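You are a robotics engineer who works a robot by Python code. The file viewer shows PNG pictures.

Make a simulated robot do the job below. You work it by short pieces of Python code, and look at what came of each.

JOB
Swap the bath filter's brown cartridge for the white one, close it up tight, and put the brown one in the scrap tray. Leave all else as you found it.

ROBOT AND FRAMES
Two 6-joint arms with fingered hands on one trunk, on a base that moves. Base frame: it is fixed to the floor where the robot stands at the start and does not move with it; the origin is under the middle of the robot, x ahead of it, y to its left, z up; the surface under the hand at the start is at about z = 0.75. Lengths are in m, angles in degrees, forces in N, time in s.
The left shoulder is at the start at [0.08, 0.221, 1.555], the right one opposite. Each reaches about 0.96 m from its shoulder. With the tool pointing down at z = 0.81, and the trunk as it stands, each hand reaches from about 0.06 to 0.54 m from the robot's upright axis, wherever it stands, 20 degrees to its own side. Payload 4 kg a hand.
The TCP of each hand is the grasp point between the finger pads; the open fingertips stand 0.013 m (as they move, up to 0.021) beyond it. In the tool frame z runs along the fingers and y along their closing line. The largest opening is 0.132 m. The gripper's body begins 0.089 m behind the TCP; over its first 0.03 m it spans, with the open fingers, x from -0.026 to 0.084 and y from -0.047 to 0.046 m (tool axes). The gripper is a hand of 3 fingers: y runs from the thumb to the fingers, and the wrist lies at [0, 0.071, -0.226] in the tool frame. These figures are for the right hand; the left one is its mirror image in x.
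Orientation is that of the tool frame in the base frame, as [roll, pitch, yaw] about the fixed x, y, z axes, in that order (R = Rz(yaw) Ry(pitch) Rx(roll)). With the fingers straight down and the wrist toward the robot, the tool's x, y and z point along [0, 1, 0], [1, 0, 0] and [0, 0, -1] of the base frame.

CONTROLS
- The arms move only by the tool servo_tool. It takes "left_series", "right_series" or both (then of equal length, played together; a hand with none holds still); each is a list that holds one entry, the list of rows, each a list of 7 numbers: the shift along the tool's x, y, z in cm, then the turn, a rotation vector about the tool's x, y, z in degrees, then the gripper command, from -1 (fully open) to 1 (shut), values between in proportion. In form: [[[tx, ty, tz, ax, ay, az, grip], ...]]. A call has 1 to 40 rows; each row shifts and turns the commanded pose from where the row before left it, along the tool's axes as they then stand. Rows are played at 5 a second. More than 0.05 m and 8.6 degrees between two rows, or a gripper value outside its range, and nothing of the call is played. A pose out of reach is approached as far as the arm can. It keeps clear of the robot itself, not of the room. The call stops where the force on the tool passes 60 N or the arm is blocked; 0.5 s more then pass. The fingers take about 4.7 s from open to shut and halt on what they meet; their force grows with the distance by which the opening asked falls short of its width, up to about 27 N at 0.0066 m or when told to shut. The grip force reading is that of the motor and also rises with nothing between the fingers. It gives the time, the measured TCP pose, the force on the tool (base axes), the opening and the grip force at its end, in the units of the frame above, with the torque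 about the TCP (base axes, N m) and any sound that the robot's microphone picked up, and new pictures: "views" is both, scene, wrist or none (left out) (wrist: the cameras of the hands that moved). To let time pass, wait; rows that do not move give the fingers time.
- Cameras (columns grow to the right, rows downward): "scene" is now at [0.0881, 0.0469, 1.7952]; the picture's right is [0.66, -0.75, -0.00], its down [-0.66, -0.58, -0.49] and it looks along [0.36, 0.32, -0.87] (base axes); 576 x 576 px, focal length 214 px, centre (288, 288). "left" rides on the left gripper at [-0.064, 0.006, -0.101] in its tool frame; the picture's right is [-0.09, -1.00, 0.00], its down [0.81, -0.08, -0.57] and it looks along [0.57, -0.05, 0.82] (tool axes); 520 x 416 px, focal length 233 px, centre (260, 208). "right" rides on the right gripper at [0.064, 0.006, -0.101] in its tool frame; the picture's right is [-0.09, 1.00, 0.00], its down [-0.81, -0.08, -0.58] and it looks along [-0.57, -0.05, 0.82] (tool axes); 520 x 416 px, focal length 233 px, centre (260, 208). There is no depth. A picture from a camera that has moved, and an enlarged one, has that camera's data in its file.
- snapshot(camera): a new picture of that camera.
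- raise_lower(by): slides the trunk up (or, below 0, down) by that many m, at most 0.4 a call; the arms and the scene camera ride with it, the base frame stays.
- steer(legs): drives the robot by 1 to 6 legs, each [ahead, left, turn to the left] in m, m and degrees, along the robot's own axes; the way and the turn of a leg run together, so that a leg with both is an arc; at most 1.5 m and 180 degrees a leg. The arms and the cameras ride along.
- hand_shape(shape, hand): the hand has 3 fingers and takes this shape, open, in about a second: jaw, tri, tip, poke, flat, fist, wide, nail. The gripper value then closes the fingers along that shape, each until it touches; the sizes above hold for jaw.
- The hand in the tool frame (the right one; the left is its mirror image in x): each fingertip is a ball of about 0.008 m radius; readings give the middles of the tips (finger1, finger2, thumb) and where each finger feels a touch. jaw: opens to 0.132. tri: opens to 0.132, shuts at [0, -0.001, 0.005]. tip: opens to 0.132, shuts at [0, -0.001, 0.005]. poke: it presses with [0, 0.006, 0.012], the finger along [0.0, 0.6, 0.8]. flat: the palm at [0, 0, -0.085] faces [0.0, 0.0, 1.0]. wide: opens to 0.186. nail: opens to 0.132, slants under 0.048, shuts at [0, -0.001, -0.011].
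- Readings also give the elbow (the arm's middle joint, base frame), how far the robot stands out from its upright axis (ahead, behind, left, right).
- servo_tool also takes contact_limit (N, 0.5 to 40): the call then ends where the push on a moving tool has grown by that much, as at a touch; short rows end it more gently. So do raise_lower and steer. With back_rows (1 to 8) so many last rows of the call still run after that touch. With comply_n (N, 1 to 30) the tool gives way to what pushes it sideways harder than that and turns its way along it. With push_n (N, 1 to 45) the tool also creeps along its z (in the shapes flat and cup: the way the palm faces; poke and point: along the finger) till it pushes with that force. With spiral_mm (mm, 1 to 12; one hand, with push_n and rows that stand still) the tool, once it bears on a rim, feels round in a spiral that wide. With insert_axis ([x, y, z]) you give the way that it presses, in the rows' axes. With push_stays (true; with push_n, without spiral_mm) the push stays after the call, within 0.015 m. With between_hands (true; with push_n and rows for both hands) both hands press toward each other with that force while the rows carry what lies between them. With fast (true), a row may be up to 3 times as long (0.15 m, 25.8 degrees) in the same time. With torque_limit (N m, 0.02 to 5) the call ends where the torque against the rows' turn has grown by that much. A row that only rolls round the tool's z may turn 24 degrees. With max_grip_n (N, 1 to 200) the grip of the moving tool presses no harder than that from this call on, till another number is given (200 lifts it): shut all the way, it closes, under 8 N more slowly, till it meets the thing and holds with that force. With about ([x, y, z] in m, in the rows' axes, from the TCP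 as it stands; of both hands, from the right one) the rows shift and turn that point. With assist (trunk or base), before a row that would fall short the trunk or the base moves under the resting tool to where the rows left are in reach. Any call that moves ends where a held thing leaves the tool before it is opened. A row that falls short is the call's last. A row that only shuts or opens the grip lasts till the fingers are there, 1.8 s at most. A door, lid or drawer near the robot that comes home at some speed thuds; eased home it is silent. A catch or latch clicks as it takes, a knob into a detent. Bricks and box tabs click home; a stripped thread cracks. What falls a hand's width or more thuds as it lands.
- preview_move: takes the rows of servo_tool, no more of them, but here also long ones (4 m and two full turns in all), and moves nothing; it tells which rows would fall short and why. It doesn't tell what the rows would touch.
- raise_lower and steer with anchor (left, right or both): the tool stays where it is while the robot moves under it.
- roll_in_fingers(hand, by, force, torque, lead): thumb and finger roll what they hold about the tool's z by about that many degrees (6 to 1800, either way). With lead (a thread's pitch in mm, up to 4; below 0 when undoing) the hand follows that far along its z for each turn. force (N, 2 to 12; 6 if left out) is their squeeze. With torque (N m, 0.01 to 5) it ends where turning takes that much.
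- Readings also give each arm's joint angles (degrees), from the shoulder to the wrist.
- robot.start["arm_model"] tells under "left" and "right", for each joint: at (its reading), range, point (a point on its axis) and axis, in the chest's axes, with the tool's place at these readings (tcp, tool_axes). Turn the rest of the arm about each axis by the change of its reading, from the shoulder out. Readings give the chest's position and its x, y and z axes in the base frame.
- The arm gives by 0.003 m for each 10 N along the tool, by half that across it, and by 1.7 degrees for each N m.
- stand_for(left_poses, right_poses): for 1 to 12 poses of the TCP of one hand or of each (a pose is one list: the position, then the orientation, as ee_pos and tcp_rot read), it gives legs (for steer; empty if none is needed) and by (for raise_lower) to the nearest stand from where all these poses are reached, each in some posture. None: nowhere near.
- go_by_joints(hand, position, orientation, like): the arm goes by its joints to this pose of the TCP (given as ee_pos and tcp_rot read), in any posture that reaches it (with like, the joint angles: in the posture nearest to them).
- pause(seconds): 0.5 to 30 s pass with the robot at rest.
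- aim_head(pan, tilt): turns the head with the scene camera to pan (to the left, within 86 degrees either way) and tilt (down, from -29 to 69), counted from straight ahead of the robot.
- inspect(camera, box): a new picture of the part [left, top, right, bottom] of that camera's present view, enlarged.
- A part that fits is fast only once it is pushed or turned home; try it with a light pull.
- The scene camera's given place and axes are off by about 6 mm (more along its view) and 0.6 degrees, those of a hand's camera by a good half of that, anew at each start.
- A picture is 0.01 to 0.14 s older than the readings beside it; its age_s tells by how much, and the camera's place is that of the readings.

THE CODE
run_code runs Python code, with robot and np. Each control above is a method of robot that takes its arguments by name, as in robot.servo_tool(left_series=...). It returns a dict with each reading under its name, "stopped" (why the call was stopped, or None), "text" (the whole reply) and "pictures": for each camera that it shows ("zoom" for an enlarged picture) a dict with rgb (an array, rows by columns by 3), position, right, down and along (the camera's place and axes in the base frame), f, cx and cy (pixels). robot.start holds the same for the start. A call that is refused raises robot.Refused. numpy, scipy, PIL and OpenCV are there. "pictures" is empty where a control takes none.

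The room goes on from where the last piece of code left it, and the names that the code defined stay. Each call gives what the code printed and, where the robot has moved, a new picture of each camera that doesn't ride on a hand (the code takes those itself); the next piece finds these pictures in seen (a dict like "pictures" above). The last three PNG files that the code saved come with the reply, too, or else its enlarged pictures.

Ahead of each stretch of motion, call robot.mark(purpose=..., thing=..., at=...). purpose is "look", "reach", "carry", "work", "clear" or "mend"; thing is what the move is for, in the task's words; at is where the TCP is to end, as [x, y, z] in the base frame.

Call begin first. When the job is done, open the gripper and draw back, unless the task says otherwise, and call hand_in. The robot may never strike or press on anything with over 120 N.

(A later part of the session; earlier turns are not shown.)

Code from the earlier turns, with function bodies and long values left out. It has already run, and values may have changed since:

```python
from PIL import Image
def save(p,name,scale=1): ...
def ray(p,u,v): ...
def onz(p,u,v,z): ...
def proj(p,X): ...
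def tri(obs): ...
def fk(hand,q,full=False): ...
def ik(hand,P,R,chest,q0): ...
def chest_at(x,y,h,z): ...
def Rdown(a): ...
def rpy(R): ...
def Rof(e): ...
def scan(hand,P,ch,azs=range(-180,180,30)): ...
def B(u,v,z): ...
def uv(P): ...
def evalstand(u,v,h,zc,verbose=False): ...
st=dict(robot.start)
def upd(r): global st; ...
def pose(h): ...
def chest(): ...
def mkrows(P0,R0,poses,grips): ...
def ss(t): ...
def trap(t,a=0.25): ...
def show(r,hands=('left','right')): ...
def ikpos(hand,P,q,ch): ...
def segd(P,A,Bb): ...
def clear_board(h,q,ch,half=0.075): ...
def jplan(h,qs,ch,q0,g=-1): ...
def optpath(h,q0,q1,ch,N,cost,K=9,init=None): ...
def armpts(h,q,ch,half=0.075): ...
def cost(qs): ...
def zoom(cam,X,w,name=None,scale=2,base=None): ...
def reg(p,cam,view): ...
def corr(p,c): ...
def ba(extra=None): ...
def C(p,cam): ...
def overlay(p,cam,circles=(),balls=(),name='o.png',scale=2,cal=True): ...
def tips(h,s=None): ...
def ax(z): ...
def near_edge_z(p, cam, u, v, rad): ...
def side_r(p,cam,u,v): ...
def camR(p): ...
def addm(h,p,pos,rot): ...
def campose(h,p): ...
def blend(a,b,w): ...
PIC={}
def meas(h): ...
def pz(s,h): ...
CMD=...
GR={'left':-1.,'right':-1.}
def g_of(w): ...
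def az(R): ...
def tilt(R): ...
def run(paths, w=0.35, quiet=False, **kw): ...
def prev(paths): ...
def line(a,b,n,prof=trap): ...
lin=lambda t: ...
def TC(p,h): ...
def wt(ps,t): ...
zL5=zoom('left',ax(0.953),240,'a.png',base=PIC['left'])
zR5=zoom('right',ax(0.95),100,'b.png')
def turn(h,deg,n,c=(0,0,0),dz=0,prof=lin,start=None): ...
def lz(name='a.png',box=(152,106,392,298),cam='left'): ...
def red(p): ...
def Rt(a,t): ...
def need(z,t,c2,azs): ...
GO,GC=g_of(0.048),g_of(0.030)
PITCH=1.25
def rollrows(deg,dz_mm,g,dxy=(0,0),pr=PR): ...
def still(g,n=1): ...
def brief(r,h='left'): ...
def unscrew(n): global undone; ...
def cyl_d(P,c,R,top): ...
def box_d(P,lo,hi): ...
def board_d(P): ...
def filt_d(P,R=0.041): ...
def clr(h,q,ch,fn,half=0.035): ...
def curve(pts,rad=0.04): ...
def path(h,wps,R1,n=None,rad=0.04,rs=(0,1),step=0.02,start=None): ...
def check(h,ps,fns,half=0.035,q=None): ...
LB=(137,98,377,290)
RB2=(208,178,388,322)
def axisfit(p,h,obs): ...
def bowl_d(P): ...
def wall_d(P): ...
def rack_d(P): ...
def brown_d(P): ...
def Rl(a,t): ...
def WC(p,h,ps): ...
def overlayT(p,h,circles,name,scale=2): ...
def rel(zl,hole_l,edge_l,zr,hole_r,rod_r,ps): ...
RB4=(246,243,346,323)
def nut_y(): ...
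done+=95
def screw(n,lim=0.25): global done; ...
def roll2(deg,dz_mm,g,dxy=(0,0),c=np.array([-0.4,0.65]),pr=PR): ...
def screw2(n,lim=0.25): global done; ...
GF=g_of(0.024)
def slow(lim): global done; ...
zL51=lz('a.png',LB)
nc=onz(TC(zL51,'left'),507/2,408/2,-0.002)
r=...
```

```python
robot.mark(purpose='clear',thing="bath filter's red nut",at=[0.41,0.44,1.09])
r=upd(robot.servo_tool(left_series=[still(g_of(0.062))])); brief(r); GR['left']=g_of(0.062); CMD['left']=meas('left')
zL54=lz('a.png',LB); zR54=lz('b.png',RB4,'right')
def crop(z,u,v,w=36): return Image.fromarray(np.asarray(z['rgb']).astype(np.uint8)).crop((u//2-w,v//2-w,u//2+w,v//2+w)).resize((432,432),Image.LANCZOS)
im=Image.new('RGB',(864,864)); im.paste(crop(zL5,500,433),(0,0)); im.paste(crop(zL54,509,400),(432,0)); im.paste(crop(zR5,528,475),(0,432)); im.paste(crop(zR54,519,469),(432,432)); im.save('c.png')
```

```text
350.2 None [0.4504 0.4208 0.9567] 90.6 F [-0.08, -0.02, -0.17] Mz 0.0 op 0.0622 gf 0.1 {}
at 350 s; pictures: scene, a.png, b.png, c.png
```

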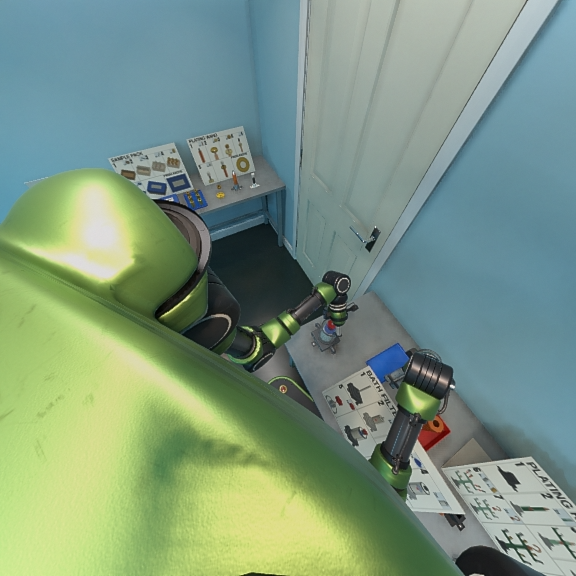

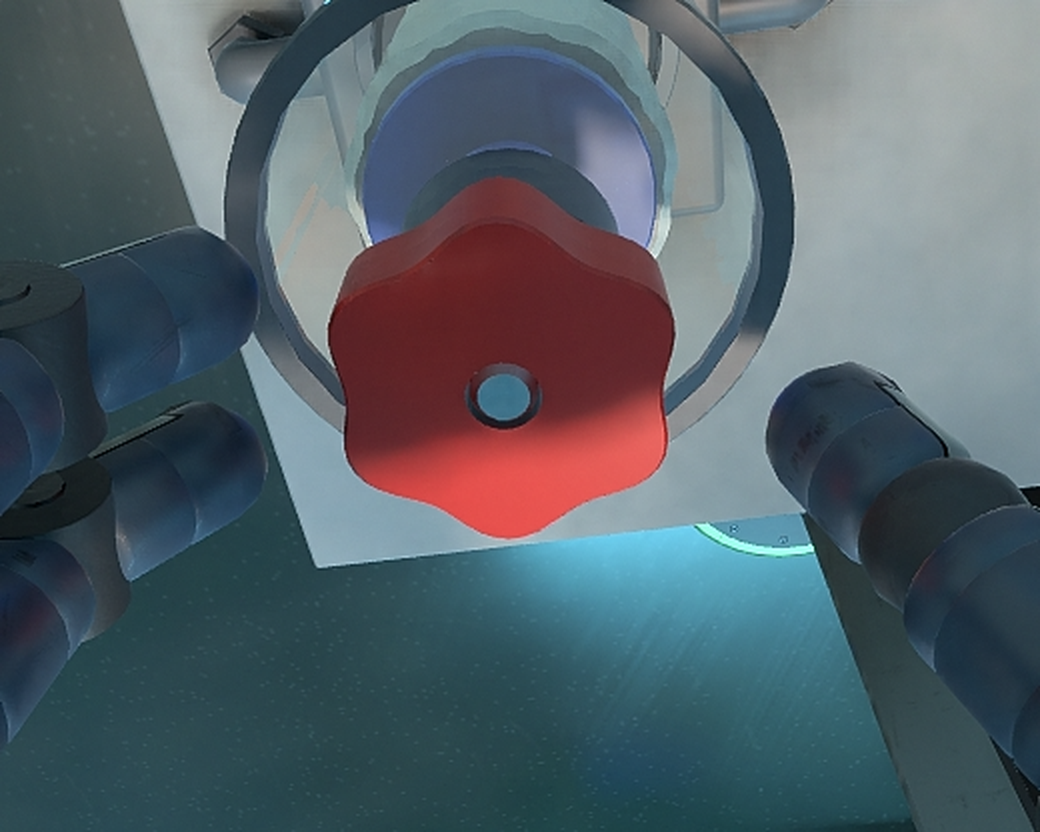

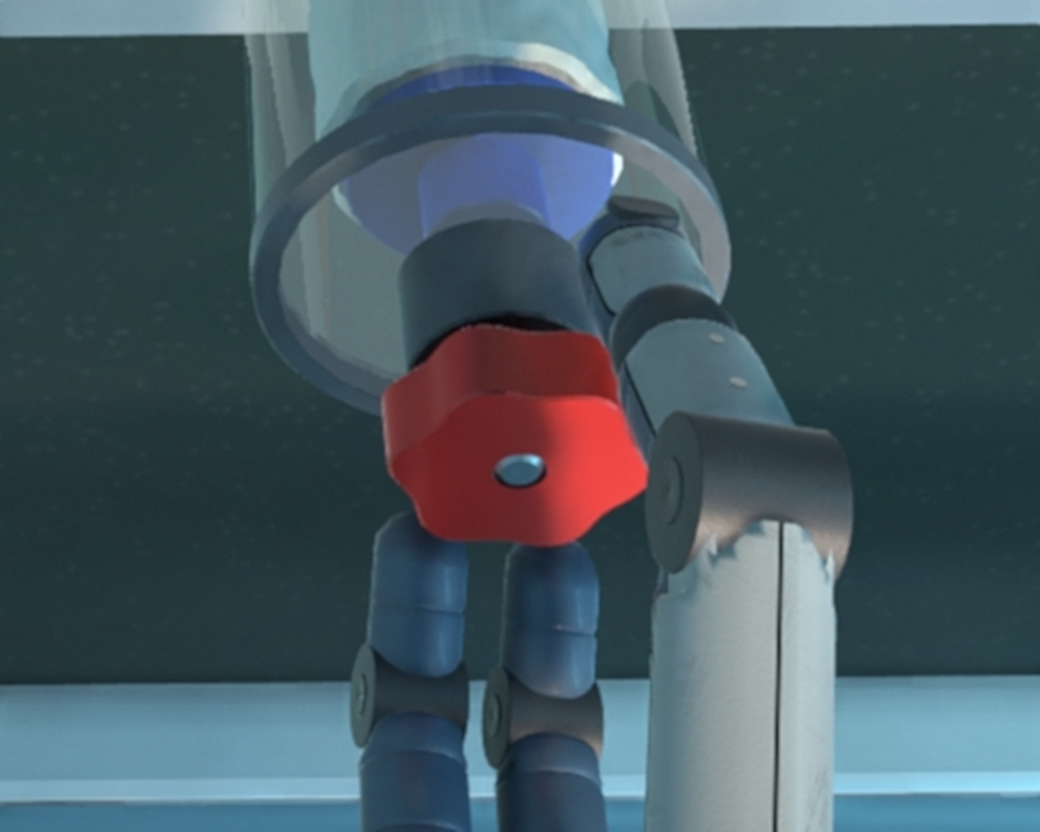

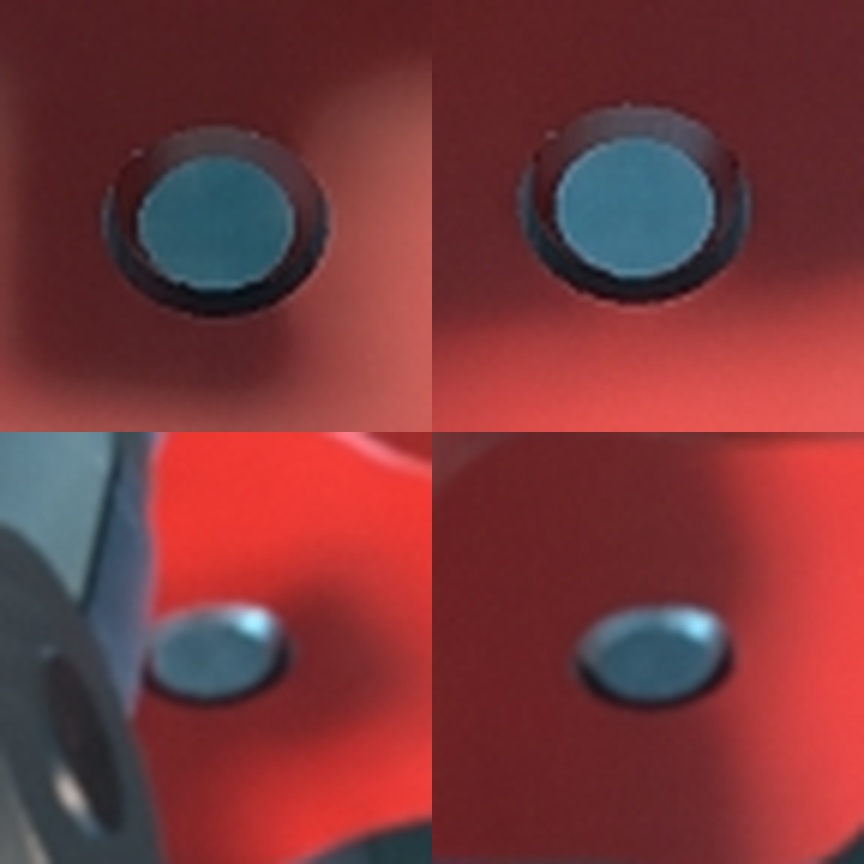

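```python
P=CMD['left'][0]
ps=path('left',[np.r_[0.454,0.4215,1.04],np.array([0.41,0.44,1.10])],Rdown(150),rad=[0.045],rs=(0,0.95),n=14)
paths={'left':(ps,list(np.linspace(GR['left'],-1,15)[1:])),'right':([CMD['right']]*14,list(np.linspace(GR['right'],-1,15)[1:]))}
t=robot.preview_move(**{h+'_series':[mkrows(*CMD[h],p,g)] for h,(p,g) in paths.items()})['text'].split('\n')[0]; print(t)
if t.startswith('every row'):
    r=run(paths)
    save(PIC['left'],'a.png',2); zRf=lz('b.png',RB2,'right'); zSf=robot.inspect(camera='scene',box=[276,276,546,546])['pictures']['zoom']; save(zSf,'c.png',2)
```

```text
every row is in reach
t 353.5 stopped: None
left [0.4104, 0.4401, 1.0997] [-179.9, 0.1, -121.5] F [0.4, -0.1, 0.3] M [0.02, -0.04, -0.01] open 0.1314 gf 0.0 q [-2.6, -7.0, 0.0, 128.8, 35.9, -99.2, 129.1]
right [0.5728, 0.1816, 1.0928] [180.0, 0.3, -71.8] F [0.6, 0.1, -0.3] M [-0.01, 0.02, 0.02] open 0.1313 gf 0.1 q [-17.5, -14.5, 0.0, 134.2, -21.3, -85.3, -150.3]
   left joints allow a turn about the tool's z of : [20.0, -40.0]
   right joints allow a turn about the tool's z of : [50.0, -20.0]
  meas [0.411  0.441  1.0986] az 148.5 tilt [0.16 0.07] err mm [ 1.   1.  -1.4] tips [[-0.0118, 0.073, 0.0051], [0.012, 0.0739, 0.0055], [-0.0003, -0.0754, 0.0037]]
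  meas [0.5728 0.1814 1.0927] az -161.8 tilt [-0.13  0.23] err mm [ 0.1 -1.3  0.1] tips [[0.0122, 0.0746, 0.0045], [-0.0115, 0.0742, 0.005], [0.0003, -0.0745, 0.0036]]
at 354 s; pictures: scene, a.png, b.png, c.png
```

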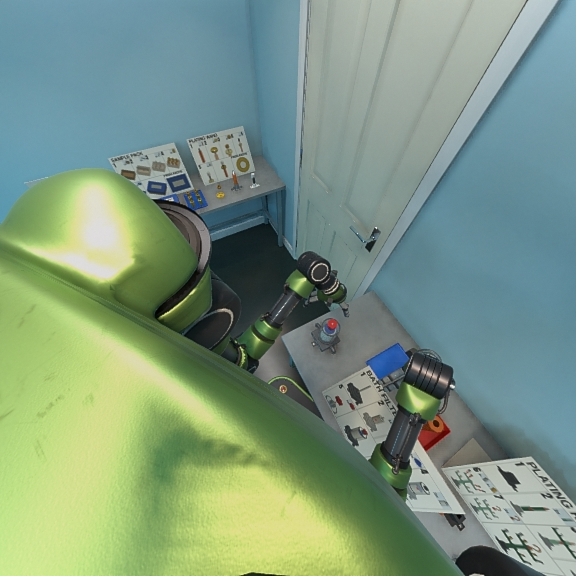

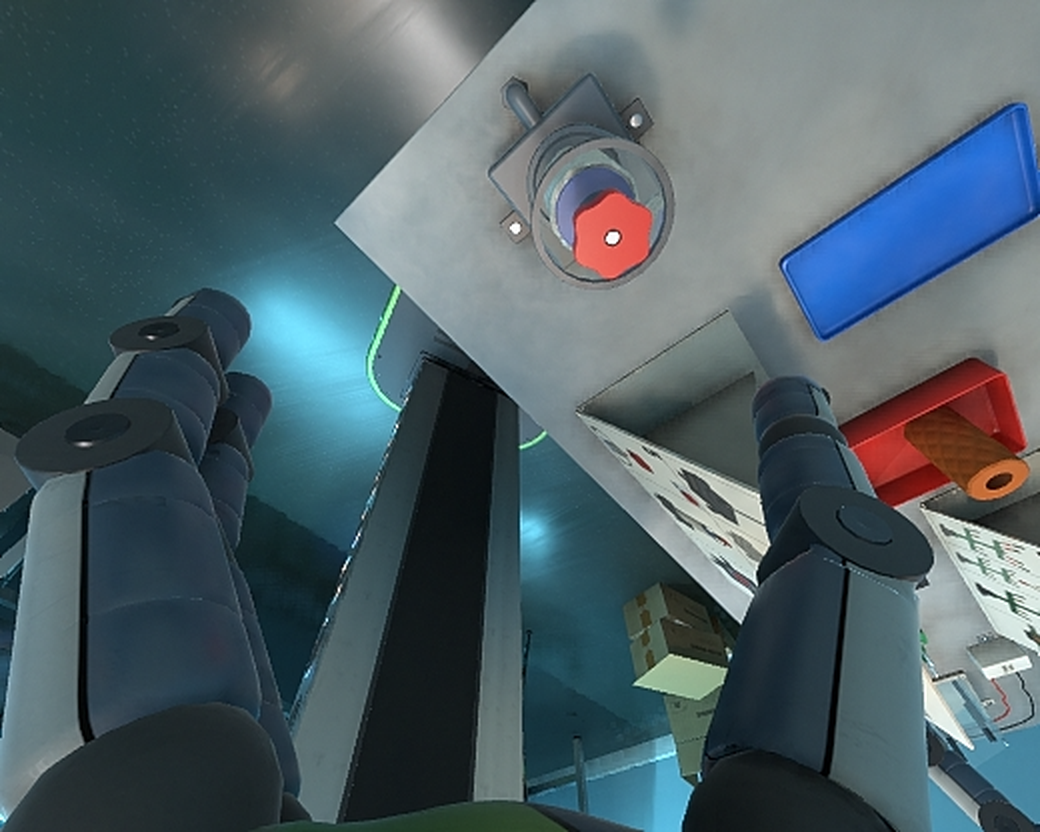

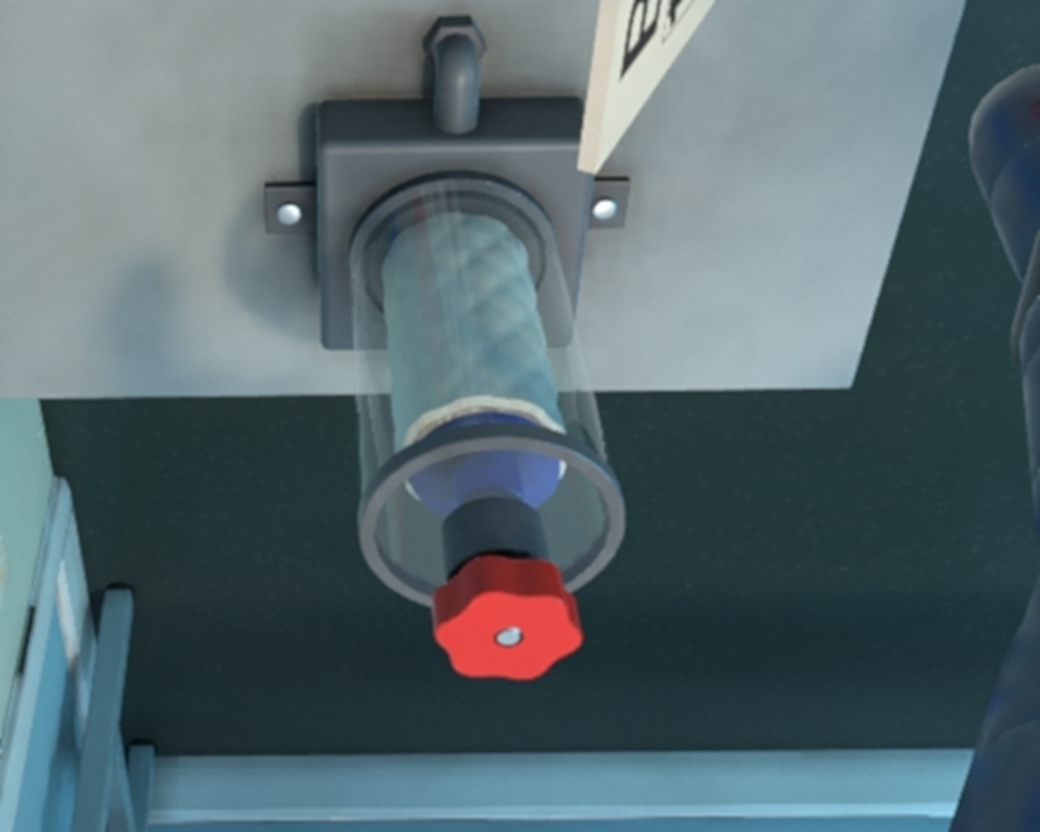

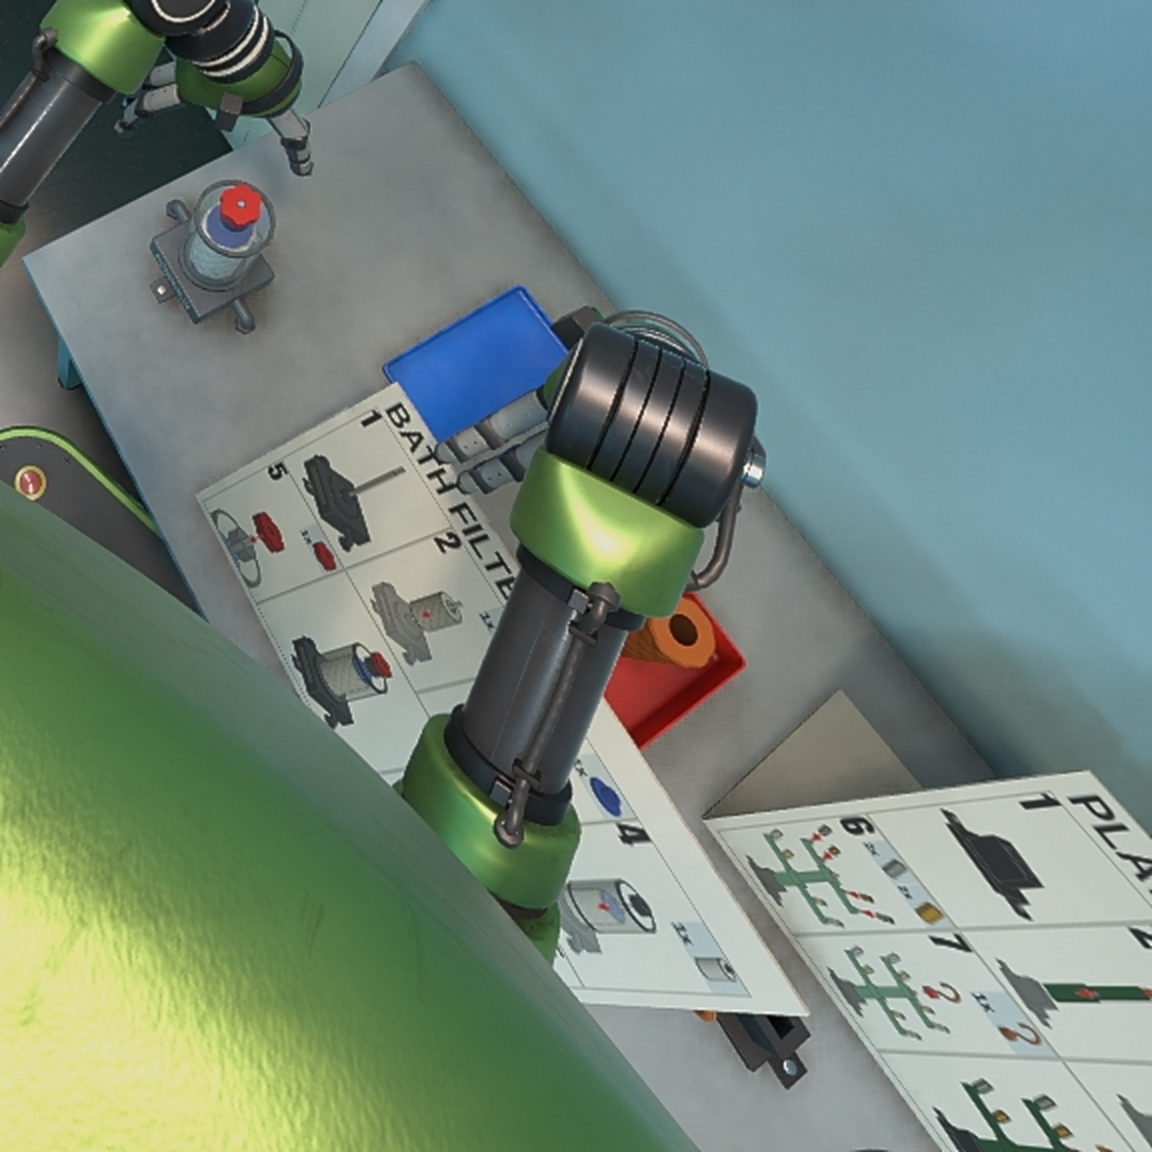

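Request:
hand_in()

```text
Handed in.
```

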